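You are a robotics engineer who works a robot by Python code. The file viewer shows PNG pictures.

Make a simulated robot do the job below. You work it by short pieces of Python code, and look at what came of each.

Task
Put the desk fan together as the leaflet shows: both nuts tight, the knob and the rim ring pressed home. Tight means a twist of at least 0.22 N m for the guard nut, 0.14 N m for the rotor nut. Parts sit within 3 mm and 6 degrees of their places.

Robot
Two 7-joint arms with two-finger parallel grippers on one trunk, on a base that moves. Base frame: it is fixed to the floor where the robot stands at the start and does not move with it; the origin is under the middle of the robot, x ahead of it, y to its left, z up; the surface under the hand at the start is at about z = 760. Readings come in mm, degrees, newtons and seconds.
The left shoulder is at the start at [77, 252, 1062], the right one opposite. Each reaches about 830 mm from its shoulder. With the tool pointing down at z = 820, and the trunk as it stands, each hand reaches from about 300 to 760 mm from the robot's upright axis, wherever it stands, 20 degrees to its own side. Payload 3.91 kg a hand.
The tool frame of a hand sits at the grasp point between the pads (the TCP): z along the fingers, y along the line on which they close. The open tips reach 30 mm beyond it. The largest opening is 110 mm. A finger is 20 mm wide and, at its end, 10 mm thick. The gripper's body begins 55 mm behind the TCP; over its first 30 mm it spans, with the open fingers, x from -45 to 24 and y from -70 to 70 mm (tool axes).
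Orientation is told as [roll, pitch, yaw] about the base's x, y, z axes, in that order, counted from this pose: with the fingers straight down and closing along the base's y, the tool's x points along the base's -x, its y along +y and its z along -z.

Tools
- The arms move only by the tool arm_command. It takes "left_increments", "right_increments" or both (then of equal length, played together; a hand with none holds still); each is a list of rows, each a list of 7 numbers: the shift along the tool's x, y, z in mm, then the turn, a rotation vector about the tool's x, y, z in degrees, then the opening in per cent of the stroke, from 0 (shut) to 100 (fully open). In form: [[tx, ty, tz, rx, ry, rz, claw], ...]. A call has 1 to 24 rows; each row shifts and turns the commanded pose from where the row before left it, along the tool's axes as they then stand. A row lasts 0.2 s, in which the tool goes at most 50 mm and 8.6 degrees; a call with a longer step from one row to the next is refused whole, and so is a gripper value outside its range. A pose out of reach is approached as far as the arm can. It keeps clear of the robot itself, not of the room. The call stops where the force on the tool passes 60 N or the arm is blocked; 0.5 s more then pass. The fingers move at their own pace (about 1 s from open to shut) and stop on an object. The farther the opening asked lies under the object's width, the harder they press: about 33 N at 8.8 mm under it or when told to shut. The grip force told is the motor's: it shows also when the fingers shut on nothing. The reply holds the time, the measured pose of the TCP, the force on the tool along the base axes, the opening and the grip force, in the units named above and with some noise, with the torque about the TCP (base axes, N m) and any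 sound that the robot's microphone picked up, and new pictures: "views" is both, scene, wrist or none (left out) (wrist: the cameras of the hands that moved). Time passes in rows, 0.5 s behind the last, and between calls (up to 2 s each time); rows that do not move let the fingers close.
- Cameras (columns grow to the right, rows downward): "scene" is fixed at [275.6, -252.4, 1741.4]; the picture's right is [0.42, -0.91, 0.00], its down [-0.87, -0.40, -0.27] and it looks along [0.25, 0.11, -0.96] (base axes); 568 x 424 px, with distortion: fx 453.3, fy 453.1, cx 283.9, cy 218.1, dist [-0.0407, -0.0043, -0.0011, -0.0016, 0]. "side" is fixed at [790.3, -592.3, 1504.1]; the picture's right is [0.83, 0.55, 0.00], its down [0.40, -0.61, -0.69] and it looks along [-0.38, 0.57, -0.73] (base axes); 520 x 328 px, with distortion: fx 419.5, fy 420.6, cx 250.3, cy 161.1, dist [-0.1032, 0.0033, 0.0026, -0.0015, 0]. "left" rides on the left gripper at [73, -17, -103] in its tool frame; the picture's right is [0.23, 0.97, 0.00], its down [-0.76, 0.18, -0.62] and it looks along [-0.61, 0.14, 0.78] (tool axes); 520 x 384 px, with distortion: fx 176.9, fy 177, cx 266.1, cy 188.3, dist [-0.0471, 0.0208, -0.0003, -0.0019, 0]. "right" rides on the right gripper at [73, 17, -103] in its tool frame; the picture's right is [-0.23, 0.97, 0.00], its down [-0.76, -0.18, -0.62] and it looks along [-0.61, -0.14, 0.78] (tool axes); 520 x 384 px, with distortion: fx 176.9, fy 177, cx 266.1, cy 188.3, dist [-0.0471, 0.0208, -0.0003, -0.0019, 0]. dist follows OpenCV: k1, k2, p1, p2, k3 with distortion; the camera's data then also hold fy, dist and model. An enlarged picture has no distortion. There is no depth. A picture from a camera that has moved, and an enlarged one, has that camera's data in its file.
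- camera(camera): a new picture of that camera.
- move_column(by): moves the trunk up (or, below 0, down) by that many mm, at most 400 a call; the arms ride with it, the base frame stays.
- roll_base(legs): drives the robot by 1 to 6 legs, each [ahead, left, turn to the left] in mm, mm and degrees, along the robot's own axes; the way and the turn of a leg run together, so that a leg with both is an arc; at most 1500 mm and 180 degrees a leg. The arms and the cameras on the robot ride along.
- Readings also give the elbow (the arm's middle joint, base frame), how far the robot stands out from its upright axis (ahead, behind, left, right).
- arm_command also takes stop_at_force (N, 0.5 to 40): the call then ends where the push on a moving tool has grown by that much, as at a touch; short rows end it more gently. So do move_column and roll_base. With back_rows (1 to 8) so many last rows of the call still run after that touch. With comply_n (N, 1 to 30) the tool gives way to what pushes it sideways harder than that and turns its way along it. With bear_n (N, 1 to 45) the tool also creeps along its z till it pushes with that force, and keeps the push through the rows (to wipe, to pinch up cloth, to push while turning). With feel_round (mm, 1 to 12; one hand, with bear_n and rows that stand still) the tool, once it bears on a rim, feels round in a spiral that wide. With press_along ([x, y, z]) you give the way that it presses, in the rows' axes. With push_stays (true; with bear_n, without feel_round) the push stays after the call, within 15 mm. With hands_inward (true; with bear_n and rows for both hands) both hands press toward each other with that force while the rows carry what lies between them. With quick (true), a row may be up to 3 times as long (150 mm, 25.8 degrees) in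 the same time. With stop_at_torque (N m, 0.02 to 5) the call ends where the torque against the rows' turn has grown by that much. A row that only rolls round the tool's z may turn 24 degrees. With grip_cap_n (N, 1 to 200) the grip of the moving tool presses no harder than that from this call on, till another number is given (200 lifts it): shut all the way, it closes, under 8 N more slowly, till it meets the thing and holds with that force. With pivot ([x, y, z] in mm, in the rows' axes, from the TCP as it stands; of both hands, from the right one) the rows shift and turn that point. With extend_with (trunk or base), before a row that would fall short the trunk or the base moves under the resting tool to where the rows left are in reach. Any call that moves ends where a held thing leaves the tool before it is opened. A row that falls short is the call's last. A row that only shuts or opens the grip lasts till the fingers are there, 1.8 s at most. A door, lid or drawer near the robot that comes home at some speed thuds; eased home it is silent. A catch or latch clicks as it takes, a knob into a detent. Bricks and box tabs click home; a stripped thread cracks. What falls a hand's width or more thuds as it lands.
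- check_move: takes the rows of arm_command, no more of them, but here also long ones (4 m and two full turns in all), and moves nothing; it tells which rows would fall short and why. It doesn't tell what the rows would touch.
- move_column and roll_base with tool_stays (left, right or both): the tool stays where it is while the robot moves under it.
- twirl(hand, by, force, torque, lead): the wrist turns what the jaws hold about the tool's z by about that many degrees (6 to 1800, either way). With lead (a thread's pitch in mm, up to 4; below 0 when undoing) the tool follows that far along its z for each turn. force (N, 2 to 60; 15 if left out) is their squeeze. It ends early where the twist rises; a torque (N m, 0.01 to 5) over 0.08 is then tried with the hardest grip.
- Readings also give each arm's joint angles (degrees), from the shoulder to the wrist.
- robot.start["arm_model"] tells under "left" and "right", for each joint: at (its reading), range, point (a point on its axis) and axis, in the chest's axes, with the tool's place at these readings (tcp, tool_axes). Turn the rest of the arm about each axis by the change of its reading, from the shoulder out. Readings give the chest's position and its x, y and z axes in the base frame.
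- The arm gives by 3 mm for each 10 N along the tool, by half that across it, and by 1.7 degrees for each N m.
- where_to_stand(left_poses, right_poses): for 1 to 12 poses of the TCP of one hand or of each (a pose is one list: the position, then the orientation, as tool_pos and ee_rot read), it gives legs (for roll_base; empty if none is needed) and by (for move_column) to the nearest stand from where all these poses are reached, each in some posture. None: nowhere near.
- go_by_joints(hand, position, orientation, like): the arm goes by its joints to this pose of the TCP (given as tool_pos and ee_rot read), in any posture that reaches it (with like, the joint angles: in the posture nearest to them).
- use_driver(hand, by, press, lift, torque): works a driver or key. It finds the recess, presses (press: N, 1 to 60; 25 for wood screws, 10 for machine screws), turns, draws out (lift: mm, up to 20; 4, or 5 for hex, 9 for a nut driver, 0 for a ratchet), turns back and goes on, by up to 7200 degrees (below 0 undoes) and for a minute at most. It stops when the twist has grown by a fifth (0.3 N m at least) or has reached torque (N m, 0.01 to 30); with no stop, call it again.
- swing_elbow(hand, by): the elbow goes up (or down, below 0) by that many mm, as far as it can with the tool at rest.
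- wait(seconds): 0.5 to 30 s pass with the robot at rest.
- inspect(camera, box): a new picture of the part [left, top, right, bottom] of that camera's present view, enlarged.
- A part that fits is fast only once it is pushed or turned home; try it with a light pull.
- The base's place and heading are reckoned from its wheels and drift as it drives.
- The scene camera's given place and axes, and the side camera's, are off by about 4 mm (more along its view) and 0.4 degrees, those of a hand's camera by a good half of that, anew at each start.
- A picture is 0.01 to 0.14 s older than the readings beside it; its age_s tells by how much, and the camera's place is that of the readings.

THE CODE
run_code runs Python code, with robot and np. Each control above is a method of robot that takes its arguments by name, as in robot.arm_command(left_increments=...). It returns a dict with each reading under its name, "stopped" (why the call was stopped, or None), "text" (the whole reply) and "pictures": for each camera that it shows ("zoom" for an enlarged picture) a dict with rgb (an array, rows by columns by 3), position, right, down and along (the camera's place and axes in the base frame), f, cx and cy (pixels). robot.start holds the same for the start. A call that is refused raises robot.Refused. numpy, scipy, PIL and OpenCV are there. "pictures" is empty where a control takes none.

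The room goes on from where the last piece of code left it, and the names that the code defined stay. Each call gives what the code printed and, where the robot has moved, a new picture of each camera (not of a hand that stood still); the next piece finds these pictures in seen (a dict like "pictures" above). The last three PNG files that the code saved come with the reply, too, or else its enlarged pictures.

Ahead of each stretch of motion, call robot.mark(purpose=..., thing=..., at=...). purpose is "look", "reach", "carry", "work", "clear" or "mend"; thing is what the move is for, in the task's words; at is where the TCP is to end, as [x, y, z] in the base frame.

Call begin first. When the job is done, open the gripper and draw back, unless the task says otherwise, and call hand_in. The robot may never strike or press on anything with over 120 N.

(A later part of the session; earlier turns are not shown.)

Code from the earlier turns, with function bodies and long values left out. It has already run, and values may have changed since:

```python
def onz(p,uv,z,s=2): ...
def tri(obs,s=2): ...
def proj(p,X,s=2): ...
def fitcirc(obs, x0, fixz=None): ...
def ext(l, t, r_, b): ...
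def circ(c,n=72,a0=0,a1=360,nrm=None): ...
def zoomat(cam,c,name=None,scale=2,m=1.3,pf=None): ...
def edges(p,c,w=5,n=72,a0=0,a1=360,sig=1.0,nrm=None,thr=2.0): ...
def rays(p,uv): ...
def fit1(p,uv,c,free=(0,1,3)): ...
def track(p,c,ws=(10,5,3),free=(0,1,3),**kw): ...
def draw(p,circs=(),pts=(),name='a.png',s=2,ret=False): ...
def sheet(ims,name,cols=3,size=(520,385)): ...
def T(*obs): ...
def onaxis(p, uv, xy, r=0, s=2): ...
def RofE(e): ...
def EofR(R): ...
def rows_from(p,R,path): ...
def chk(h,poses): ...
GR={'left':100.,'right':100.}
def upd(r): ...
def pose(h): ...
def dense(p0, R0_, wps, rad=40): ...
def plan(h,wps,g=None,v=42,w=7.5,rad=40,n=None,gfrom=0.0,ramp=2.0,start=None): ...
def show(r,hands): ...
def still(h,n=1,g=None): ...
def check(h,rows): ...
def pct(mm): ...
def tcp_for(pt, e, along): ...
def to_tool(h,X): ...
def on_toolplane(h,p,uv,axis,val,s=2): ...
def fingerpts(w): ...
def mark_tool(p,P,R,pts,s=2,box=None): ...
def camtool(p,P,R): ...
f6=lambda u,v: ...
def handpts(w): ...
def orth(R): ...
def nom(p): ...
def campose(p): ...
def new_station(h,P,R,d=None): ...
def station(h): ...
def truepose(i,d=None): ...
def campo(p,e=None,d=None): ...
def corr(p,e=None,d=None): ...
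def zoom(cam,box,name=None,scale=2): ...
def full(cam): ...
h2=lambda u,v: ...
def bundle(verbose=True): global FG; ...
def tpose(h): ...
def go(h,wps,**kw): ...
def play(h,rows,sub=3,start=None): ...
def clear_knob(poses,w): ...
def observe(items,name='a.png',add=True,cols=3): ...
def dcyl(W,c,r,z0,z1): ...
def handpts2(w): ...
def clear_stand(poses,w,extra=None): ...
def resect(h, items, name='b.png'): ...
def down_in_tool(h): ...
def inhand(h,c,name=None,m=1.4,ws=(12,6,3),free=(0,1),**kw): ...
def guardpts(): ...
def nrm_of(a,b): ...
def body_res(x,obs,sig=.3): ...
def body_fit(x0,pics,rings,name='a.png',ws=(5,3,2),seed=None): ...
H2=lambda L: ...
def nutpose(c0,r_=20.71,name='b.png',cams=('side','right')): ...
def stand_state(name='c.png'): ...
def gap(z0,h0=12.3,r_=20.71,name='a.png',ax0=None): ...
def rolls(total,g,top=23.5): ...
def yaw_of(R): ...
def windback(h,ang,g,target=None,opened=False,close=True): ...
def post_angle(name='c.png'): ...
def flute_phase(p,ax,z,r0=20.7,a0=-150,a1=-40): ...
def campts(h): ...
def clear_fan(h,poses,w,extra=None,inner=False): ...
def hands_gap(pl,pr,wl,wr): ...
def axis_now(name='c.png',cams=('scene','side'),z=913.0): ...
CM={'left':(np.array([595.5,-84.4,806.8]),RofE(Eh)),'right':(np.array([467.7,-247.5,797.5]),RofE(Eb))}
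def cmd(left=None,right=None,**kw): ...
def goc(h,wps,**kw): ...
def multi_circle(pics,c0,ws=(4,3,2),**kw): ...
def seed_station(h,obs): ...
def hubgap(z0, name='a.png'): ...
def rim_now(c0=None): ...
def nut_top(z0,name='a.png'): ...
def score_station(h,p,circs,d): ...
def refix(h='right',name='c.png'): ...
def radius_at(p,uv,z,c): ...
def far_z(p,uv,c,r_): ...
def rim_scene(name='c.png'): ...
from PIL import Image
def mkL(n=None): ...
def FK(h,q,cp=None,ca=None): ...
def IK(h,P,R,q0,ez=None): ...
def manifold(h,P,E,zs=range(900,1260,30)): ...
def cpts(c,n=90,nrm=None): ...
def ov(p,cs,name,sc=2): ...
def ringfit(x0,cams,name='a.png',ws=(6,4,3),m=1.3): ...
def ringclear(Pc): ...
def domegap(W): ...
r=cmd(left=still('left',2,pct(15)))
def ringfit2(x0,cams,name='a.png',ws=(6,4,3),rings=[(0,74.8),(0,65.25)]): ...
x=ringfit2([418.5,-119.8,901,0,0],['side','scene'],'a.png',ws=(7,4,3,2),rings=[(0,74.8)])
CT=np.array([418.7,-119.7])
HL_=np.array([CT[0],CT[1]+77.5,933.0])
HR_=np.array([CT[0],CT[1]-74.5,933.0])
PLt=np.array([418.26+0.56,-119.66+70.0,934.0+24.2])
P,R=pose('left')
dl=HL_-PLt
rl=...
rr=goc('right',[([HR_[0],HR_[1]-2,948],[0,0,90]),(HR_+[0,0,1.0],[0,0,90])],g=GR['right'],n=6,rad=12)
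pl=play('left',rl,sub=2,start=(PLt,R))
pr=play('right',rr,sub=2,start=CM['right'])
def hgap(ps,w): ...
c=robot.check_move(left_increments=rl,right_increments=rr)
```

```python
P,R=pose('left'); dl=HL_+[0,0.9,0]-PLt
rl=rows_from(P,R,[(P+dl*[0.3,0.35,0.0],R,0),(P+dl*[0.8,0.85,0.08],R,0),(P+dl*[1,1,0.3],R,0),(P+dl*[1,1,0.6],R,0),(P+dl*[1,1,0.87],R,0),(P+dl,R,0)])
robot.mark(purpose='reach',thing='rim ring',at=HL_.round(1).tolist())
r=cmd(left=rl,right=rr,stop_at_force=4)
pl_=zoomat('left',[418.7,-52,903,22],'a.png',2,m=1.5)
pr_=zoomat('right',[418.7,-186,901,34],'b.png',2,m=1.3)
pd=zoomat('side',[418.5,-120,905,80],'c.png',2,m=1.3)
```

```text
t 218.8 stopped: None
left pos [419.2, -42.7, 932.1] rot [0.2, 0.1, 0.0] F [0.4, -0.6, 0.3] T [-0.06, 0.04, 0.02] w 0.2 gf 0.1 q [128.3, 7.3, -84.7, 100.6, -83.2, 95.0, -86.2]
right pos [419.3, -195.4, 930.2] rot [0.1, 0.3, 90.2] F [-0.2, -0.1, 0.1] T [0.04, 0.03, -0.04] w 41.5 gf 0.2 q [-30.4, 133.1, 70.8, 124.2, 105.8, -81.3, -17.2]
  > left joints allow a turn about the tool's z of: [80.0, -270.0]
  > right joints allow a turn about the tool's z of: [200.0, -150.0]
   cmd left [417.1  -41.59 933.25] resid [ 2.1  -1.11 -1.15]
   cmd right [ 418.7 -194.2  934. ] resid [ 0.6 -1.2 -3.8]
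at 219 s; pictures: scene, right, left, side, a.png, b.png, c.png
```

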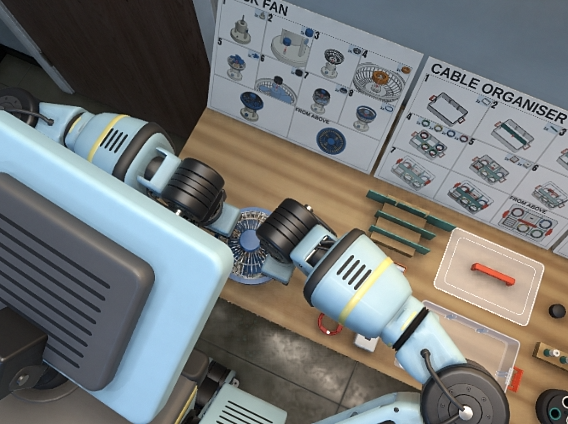

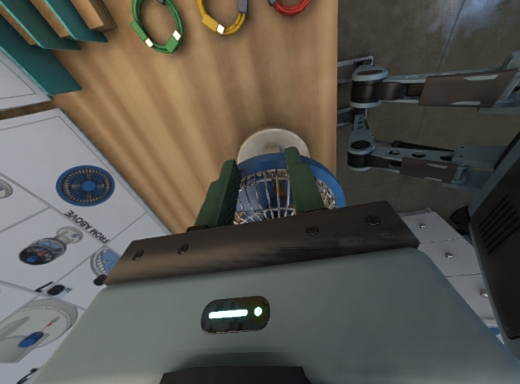

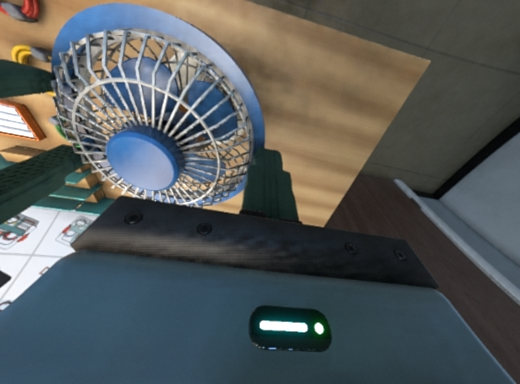

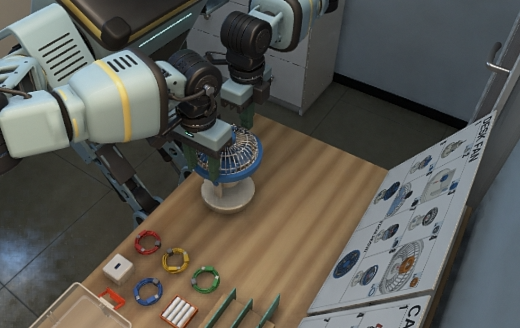

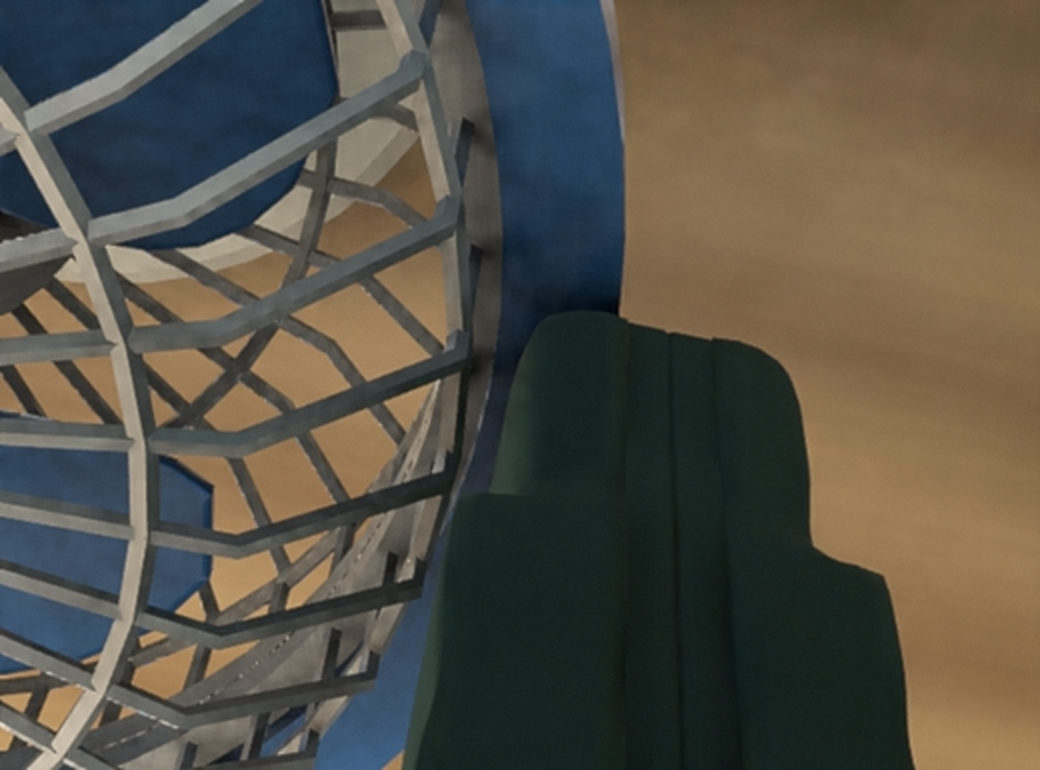

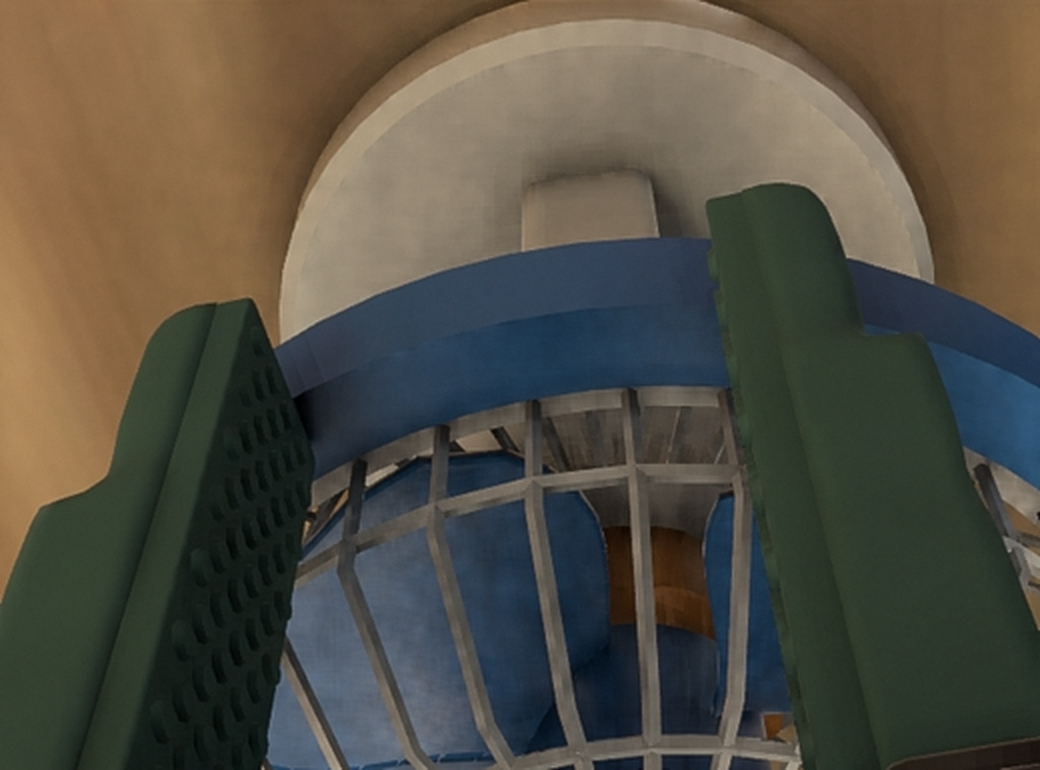

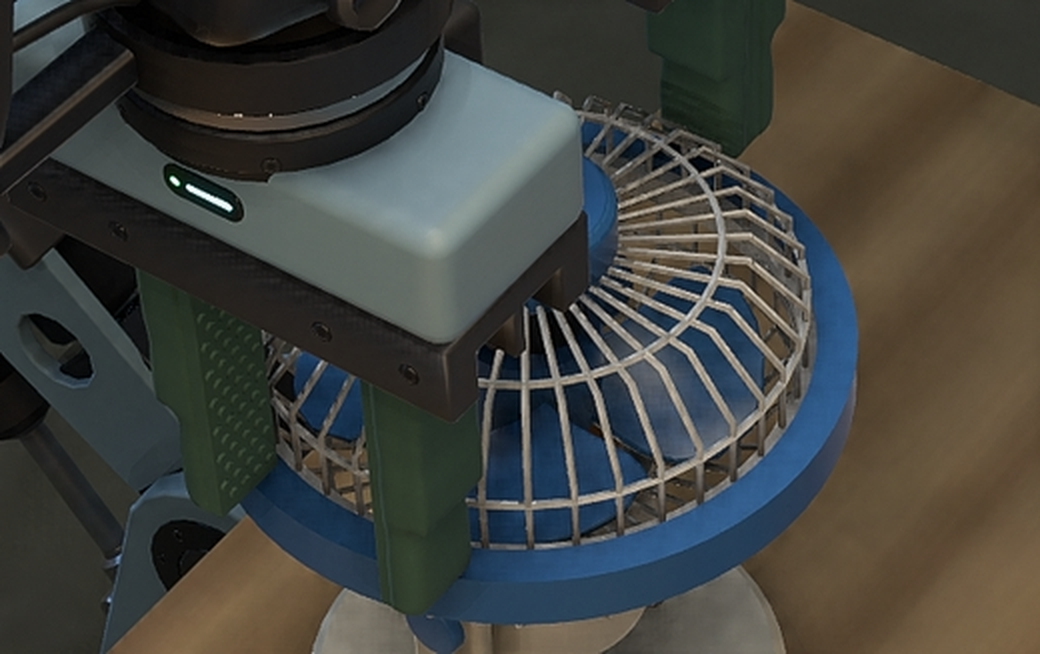

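```python
robot.mark(purpose='work',thing='rim ring',at=[418.7,-42.5,928.0])
L=[[0,0,1.6,0,0,0,0]]+still('left',6,0)
Rr_=still('right',7,GR['right'])
r=cmd(left=L,right=Rr_,bear_n=22)
print(r['text'])
```

```text
t 220.4 stopped: None
left pos [417.3, -42.3, 927.5] rot [0.0, -0.4, -0.1] F [1.4, 1.6, 21.2] T [-0.02, -0.09, 0.0] w 0.2 gf 0.1 q [127.7, 7.4, -85.0, 101.0, -84.2, 94.5, -86.1]
right pos [418.9, -194.1, 928.8] rot [-0.2, 0.2, 90.2] F [1.1, -4.1, 20.1] T [0.03, 0.13, 0.04] w 41.5 gf 0.1 q [-30.6, 133.0, 70.4, 124.2, 105.2, -80.7, -17.3]
  > left joints allow a turn about the tool's z of: [80.0, -260.0]
  > right joints allow a turn about the tool's z of: [200.0, -150.0]
  > heard: snap
   cmd left [417.3 -42.3 927.5] resid [0. 0. 0.]
   cmd right [ 418.9 -194.1  928.8] resid [0. 0. 0.]
clock: 220.4
left_tool_pos: [417.3, -42.3, 927.5]
left_ee_rot: [0.0, -0.4, -0.1]
left_force: [1.4, 1.6, 21.2]
left_mean force: [1.18, 1.71, 19.67]
left_ft_torque: [-0.02, -0.09, 0.0]
left_gripper_width: 0.2
left_grip_force: 0.1
left_joint angles: [127.7, 7.4, -85.0, 101.0, -84.2, 94.5, -86.1]
left_elbow: [411.9, 264.6, 1090.3]
right_tool_pos: [418.9, -194.1, 928.8]
right_ee_rot: [-0.2, 0.2, 90.2]
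right_force: [1.1, -4.1, 20.1]
right_mean force: [0.9, -4.4, 20.11]
right_ft_torque: [0.03, 0.13, 0.04]
right_gripper_width: 41.5
right_grip_force: 0.1
right_joint angles: [-30.6, 133.0, 70.4, 124.2, 105.2, -80.7, -17.3]
right_elbow: [302.4, -474.6, 1160.0]
left joints allow a turn about the tool's z of: [80.0, -260.0]
right joints allow a turn about the tool's z of: [200.0, -150.0]
trunk travel left (down, up): [-320.0, 195.0]
robot x, y, heading: [0.1, -1.2, -0.3]
stands out: [483.0, 314.0, 324.0, 548.0]
chest position: [58.9, 1.0, 1068.6]
chest axes: [[0.8439, -0.0002, -0.5364], [0.0, 1.0, -0.0003], [0.5364, 0.0002, 0.8439]]
heard: snap
at 220 s; pictures: scene, left, side
```

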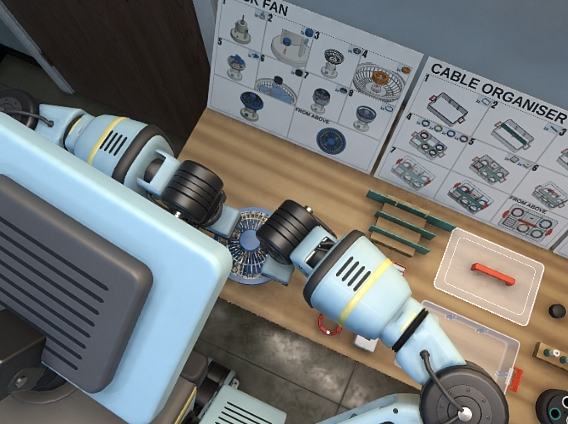

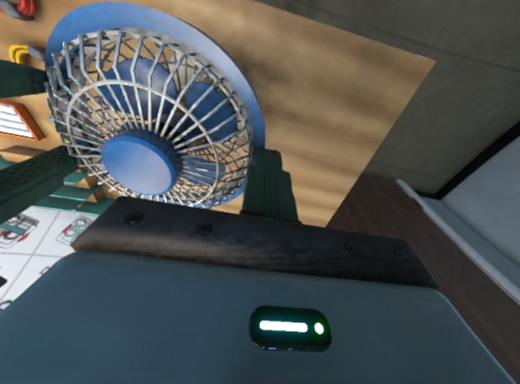

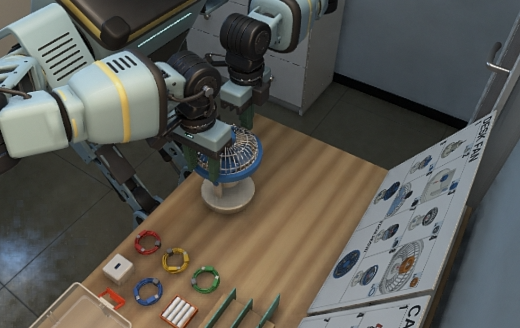

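```python
xp=ringfit2([418.7,-119.6,898.3,0,0],['side','scene'],'a.png',ws=(4,3,2))
Pl,Rl=pose('left'); Pr,Rr=pose('right')
EL=np.array([425.0,45.0,1035.0]); ER=np.array([400.0,-310.0,1035.0])
rl=np.array(plan('left',[(Pl+[0,1,22],None),(Pl+[3,35,70],None),(EL,None)],g=0,n=8,rad=12,start=(Pl,Rl)))
rr=np.array(plan('right',[(Pr+[0,-1,22],None),(Pr+[-3,-40,70],None),(ER,None)],g=GR['right'],n=8,rad=12,start=(Pr,Rr)))
rl[4:,6]=100; rr[4:,6]=100
pl=play('left',rl.tolist(),sub=1,start=(Pl-[0,0,6.5],Rl)); pr=play('right',rr.tolist(),sub=1,start=(Pr-[0,0,6.5],Rr))
print([p[0].round(0).tolist() for p in pl]); print([p[0].round(0).tolist() for p in pr])
print('open L',hgap(pl[4:],110),'open R',hgap(pr[4:],110))
c=robot.check_move(left_increments=rl.tolist(),right_increments=rr.tolist()); print(c['text'])
if 'every row is in reach' in c['text']:
    robot.mark(purpose='clear',thing='rim ring',at=EL.tolist())
    r=cmd(left=rl.tolist(),right=rr.tolist(),grip_cap_n=200)
    xq=ringfit2([418.7,-119.6,898.3,0,0],['side','scene'],'b.png',ws=(4,3,2))
    pd=zoomat('side',[418.5,-120,850,100],'c.png',2,m=1.4)
```

```text
body [ 418.76 -119.92  899.11    0.32    0.11] med 0.20211855625562328
[[417.0, -42.0, 927.0], [418.0, -39.0, 945.0], [419.0, -26.0, 965.0], [420.0, -12.0, 984.0], [421.0, 6.0, 1000.0], [423.0, 25.0, 1014.0], [425.0, 40.0, 1025.0], [425.0, 45.0, 1028.0]]
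[[419.0, -194.0, 929.0], [419.0, -200.0, 949.0], [417.0, -217.0, 971.0], [415.0, -236.0, 992.0], [410.0, -260.0, 1005.0], [405.0, -285.0, 1017.0], [401.0, -304.0, 1026.0], [400.0, -310.0, 1028.0]]
open L [42.5, 62.9, 79.6, 85.3] open R [95.7, 120.5, 139.7, 146.2]
every row is in reach
t 222.5 stopped: None
left pos [425.2, 47.1, 1024.8] rot [-0.1, -0.2, 0.1] F [-0.1, -0.2, -0.5] T [-0.01, 0.02, -0.04] w 110.0 gf 0.1 q [138.5, 21.2, -79.6, 105.8, -71.4, 100.9, -92.1]
right pos [400.4, -310.3, 1024.7] rot [0.0, -0.2, 90.3] F [-1.0, 0.3, -0.1] T [0.0, 0.01, -0.02] w 109.8 gf 0.0 q [-17.5, 114.0, 74.4, 121.8, 114.6, -99.4, -34.6]
  > left joints allow a turn about the tool's z of: [80.0, -280.0]
  > right joints allow a turn about the tool's z of: [210.0, -140.0]
   cmd left [ 425.   45. 1035.] resid [  0.2   2.1 -10.2]
   cmd right [ 400. -310. 1035.] resid [  0.4  -0.3 -10.3]
body [ 418.37 -120.    898.95   -0.15    0.07] med 0.15985230105149165
at 222 s; pictures: scene, right, left, side, a.png, b.png, c.png
```

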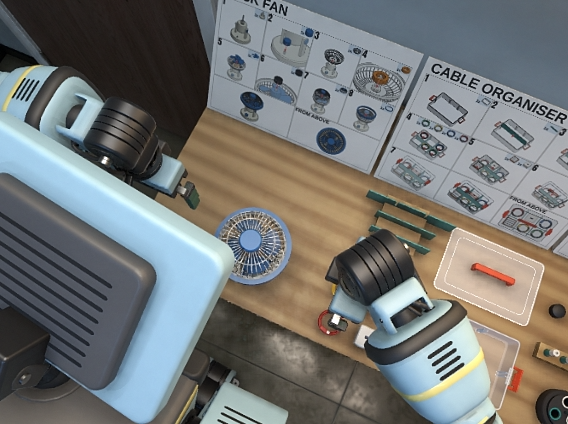

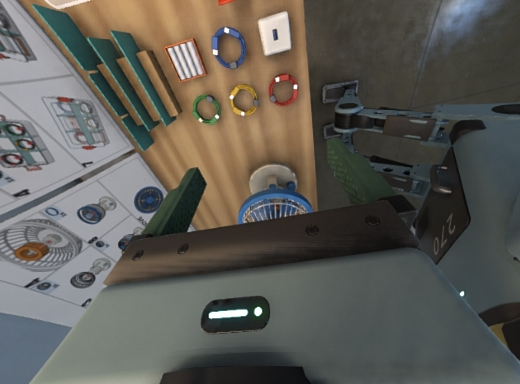

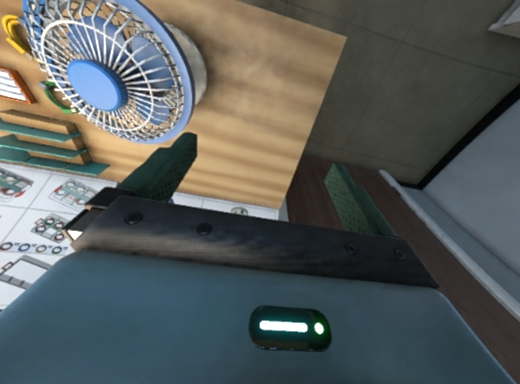

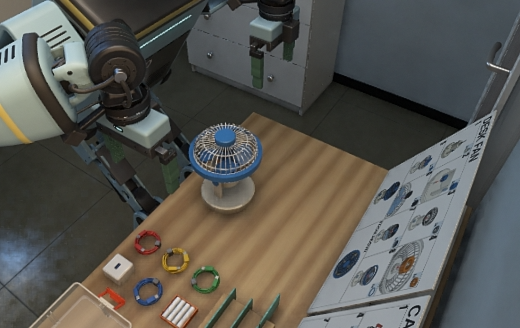

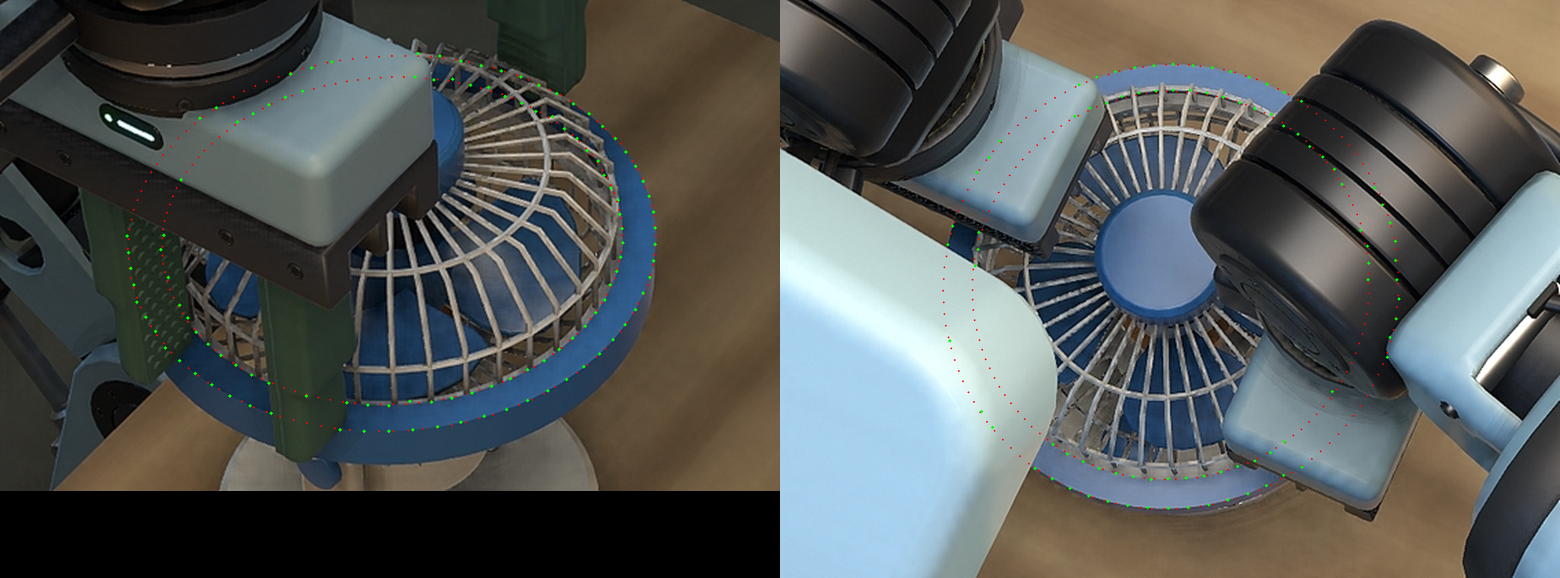

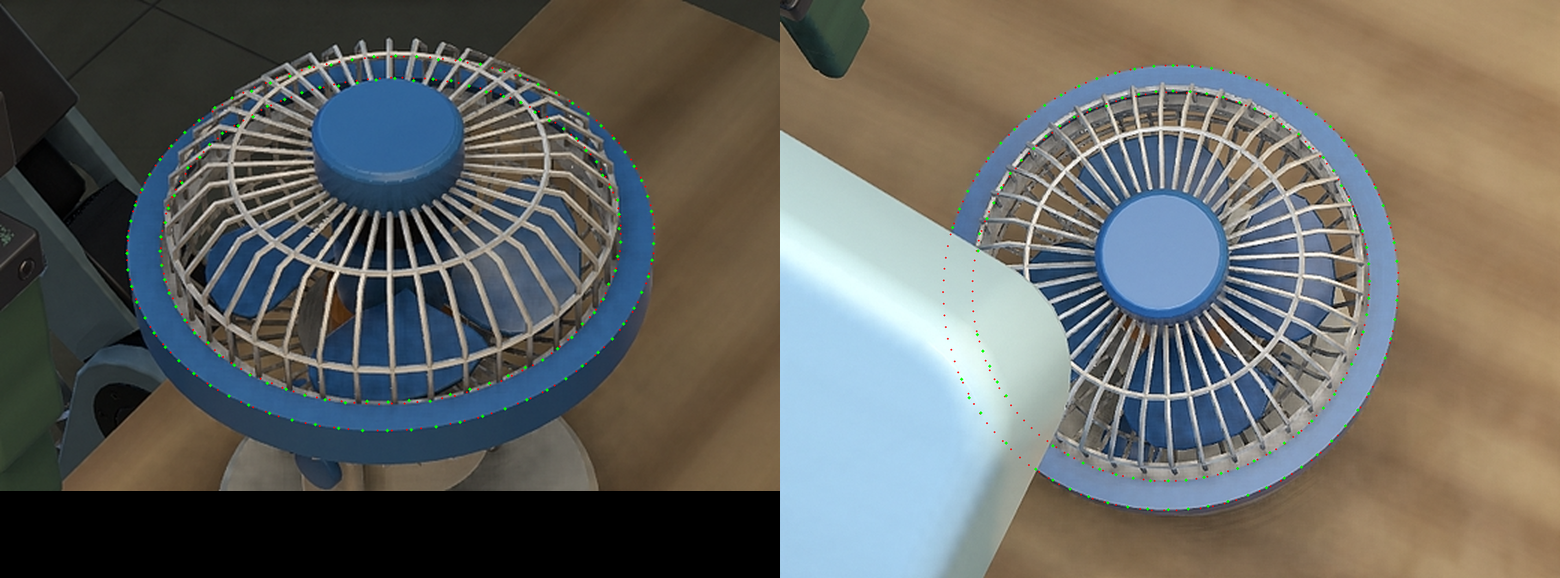

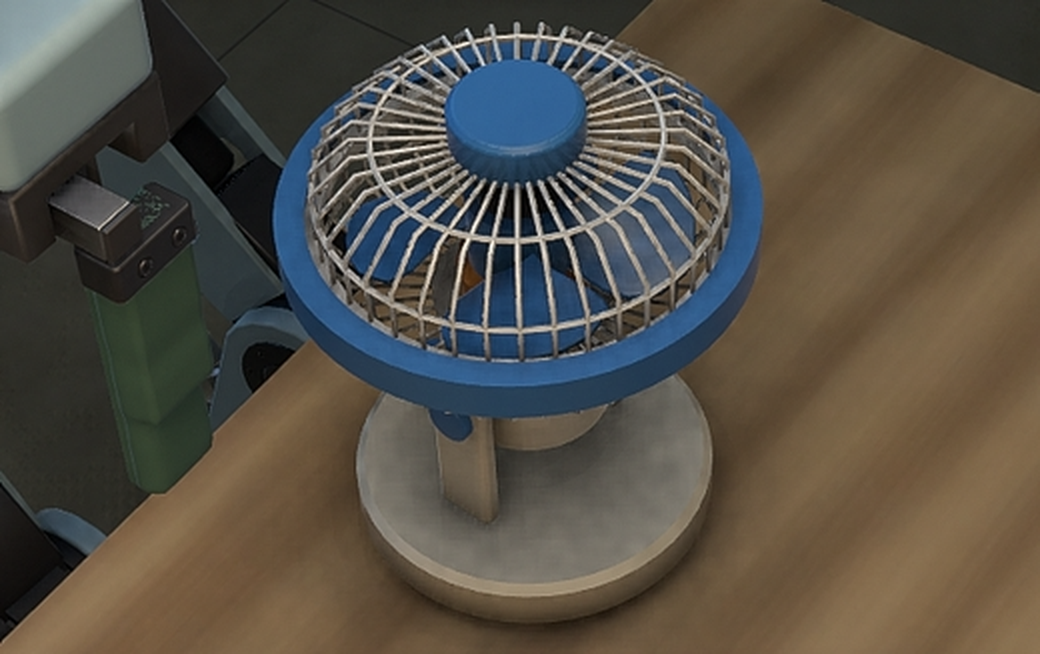

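```python
zoom('right',[230,150,320,230],'a.png',2)
zoom('left',[10,0,220,156],'b.png',2)
p=robot.camera(camera='scene')['pictures']['scene']['rgb']; p0=robot.start['pictures']['scene']['rgb'] if 'pictures' in robot.start and 'scene' in robot.start['pictures'] else None
q=robot.camera(camera='side')['pictures']['side']['rgb']; q0=robot.start['pictures']['side']['rgb']
W=Image.new('RGB',(1136,424+328))
W.paste(Image.fromarray(p0),(0,0)); W.paste(Image.fromarray(p),(568,0)); W.paste(Image.fromarray(q0),(0,424)); W.paste(Image.fromarray(q),(568,424))
W.resize((1704,1128),Image.BICUBIC).save('c.png')
```

```text
at 222 s; pictures: a.png, b.png, c.png
```

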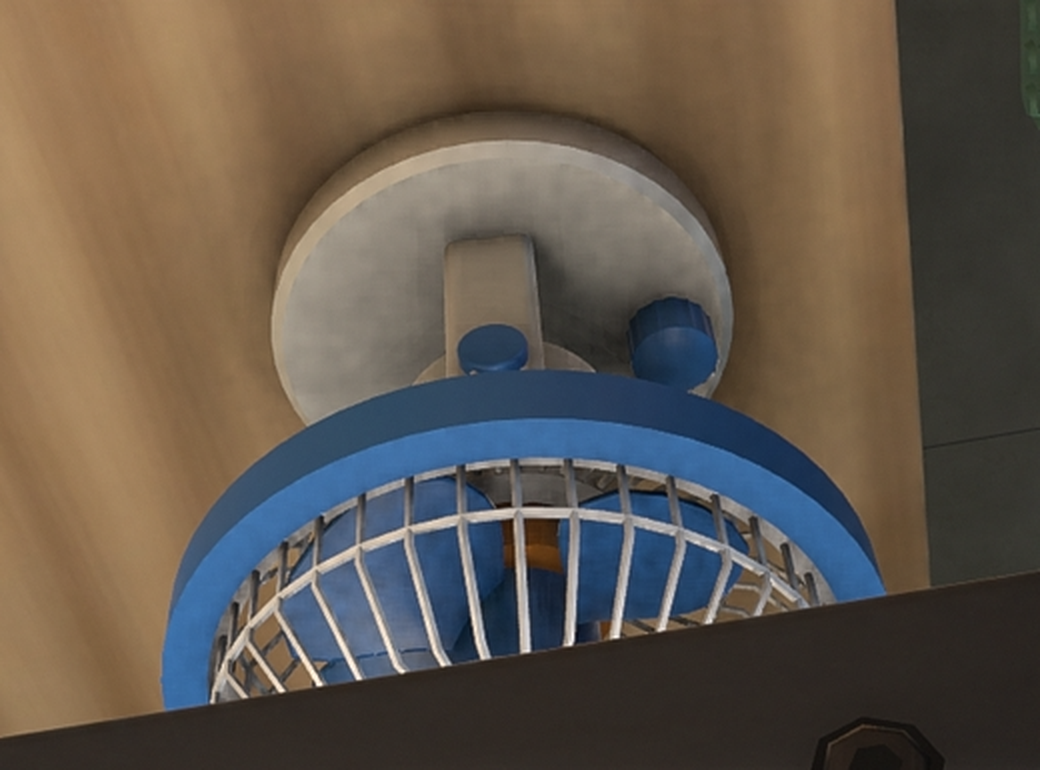

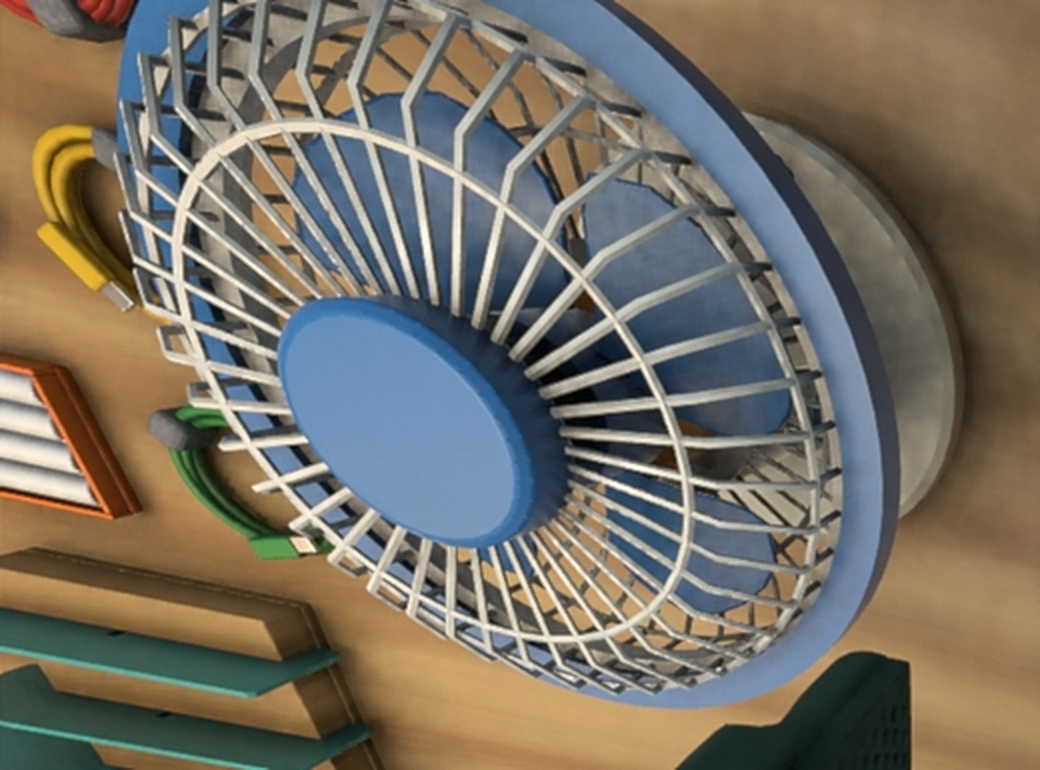

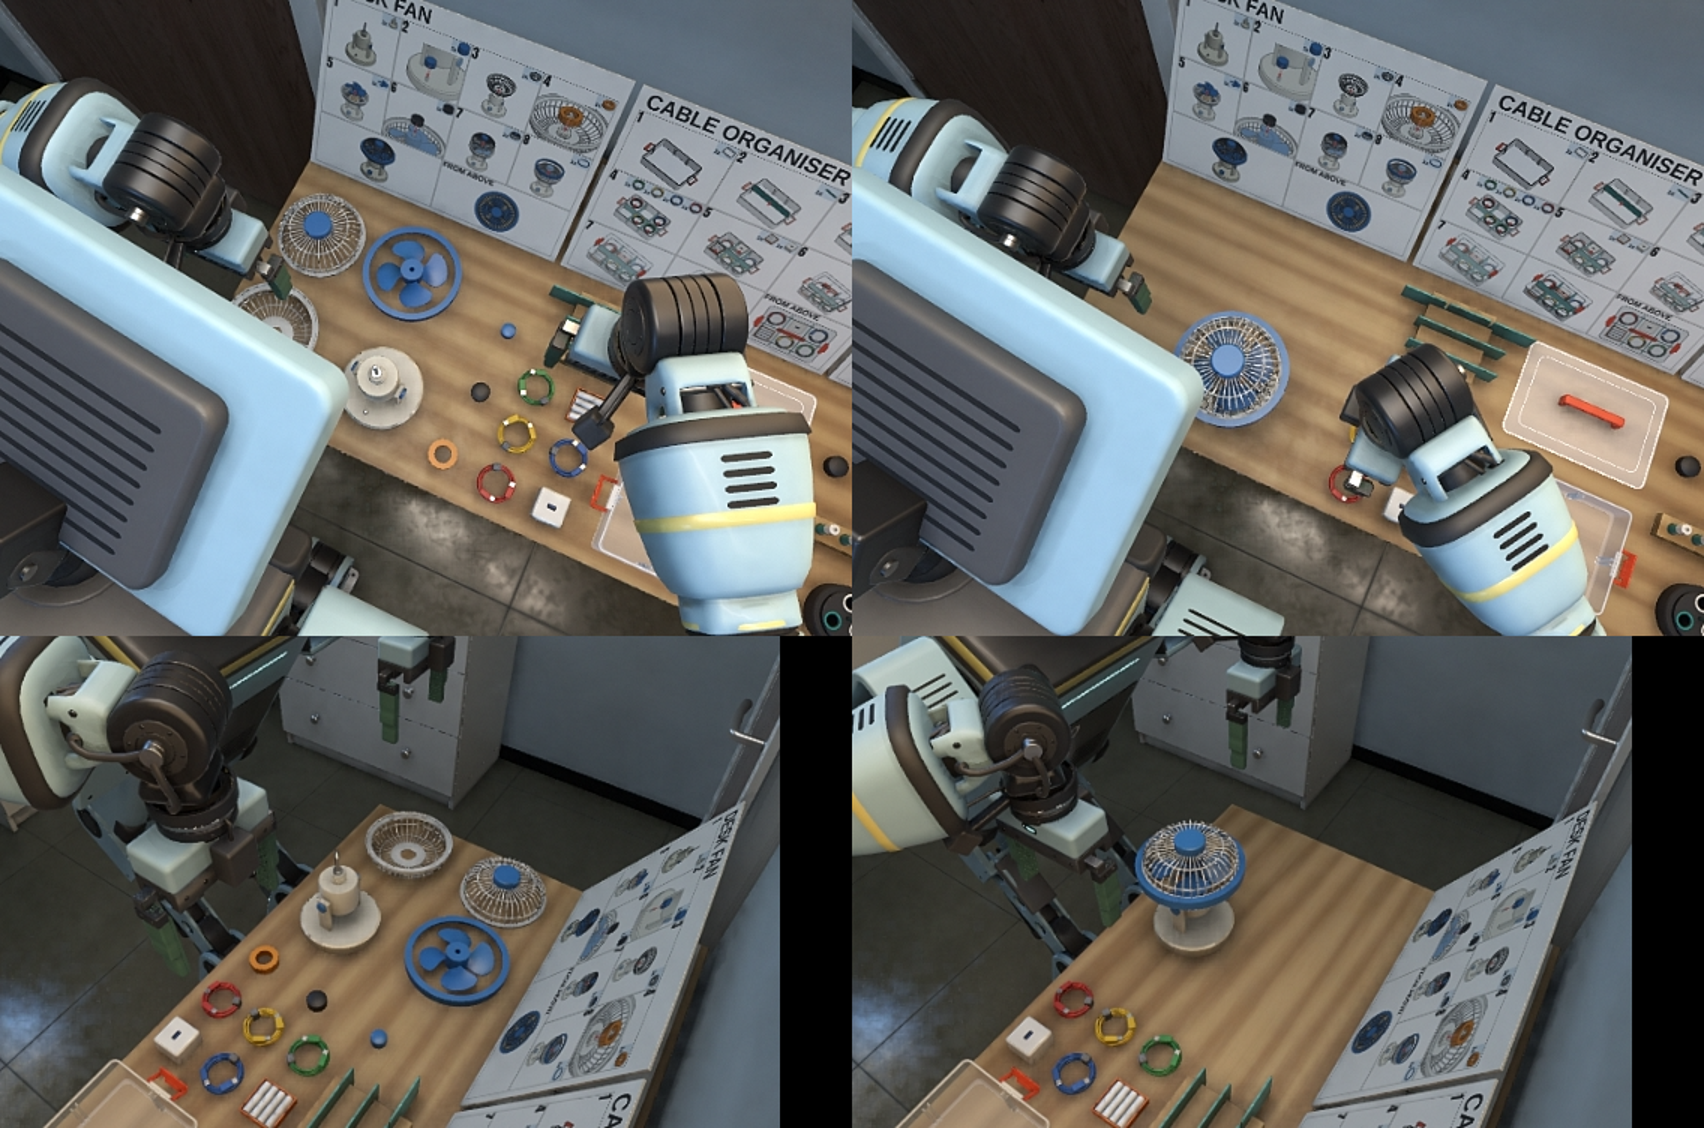

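Request:
hand_in()

```text
Handed in.
```

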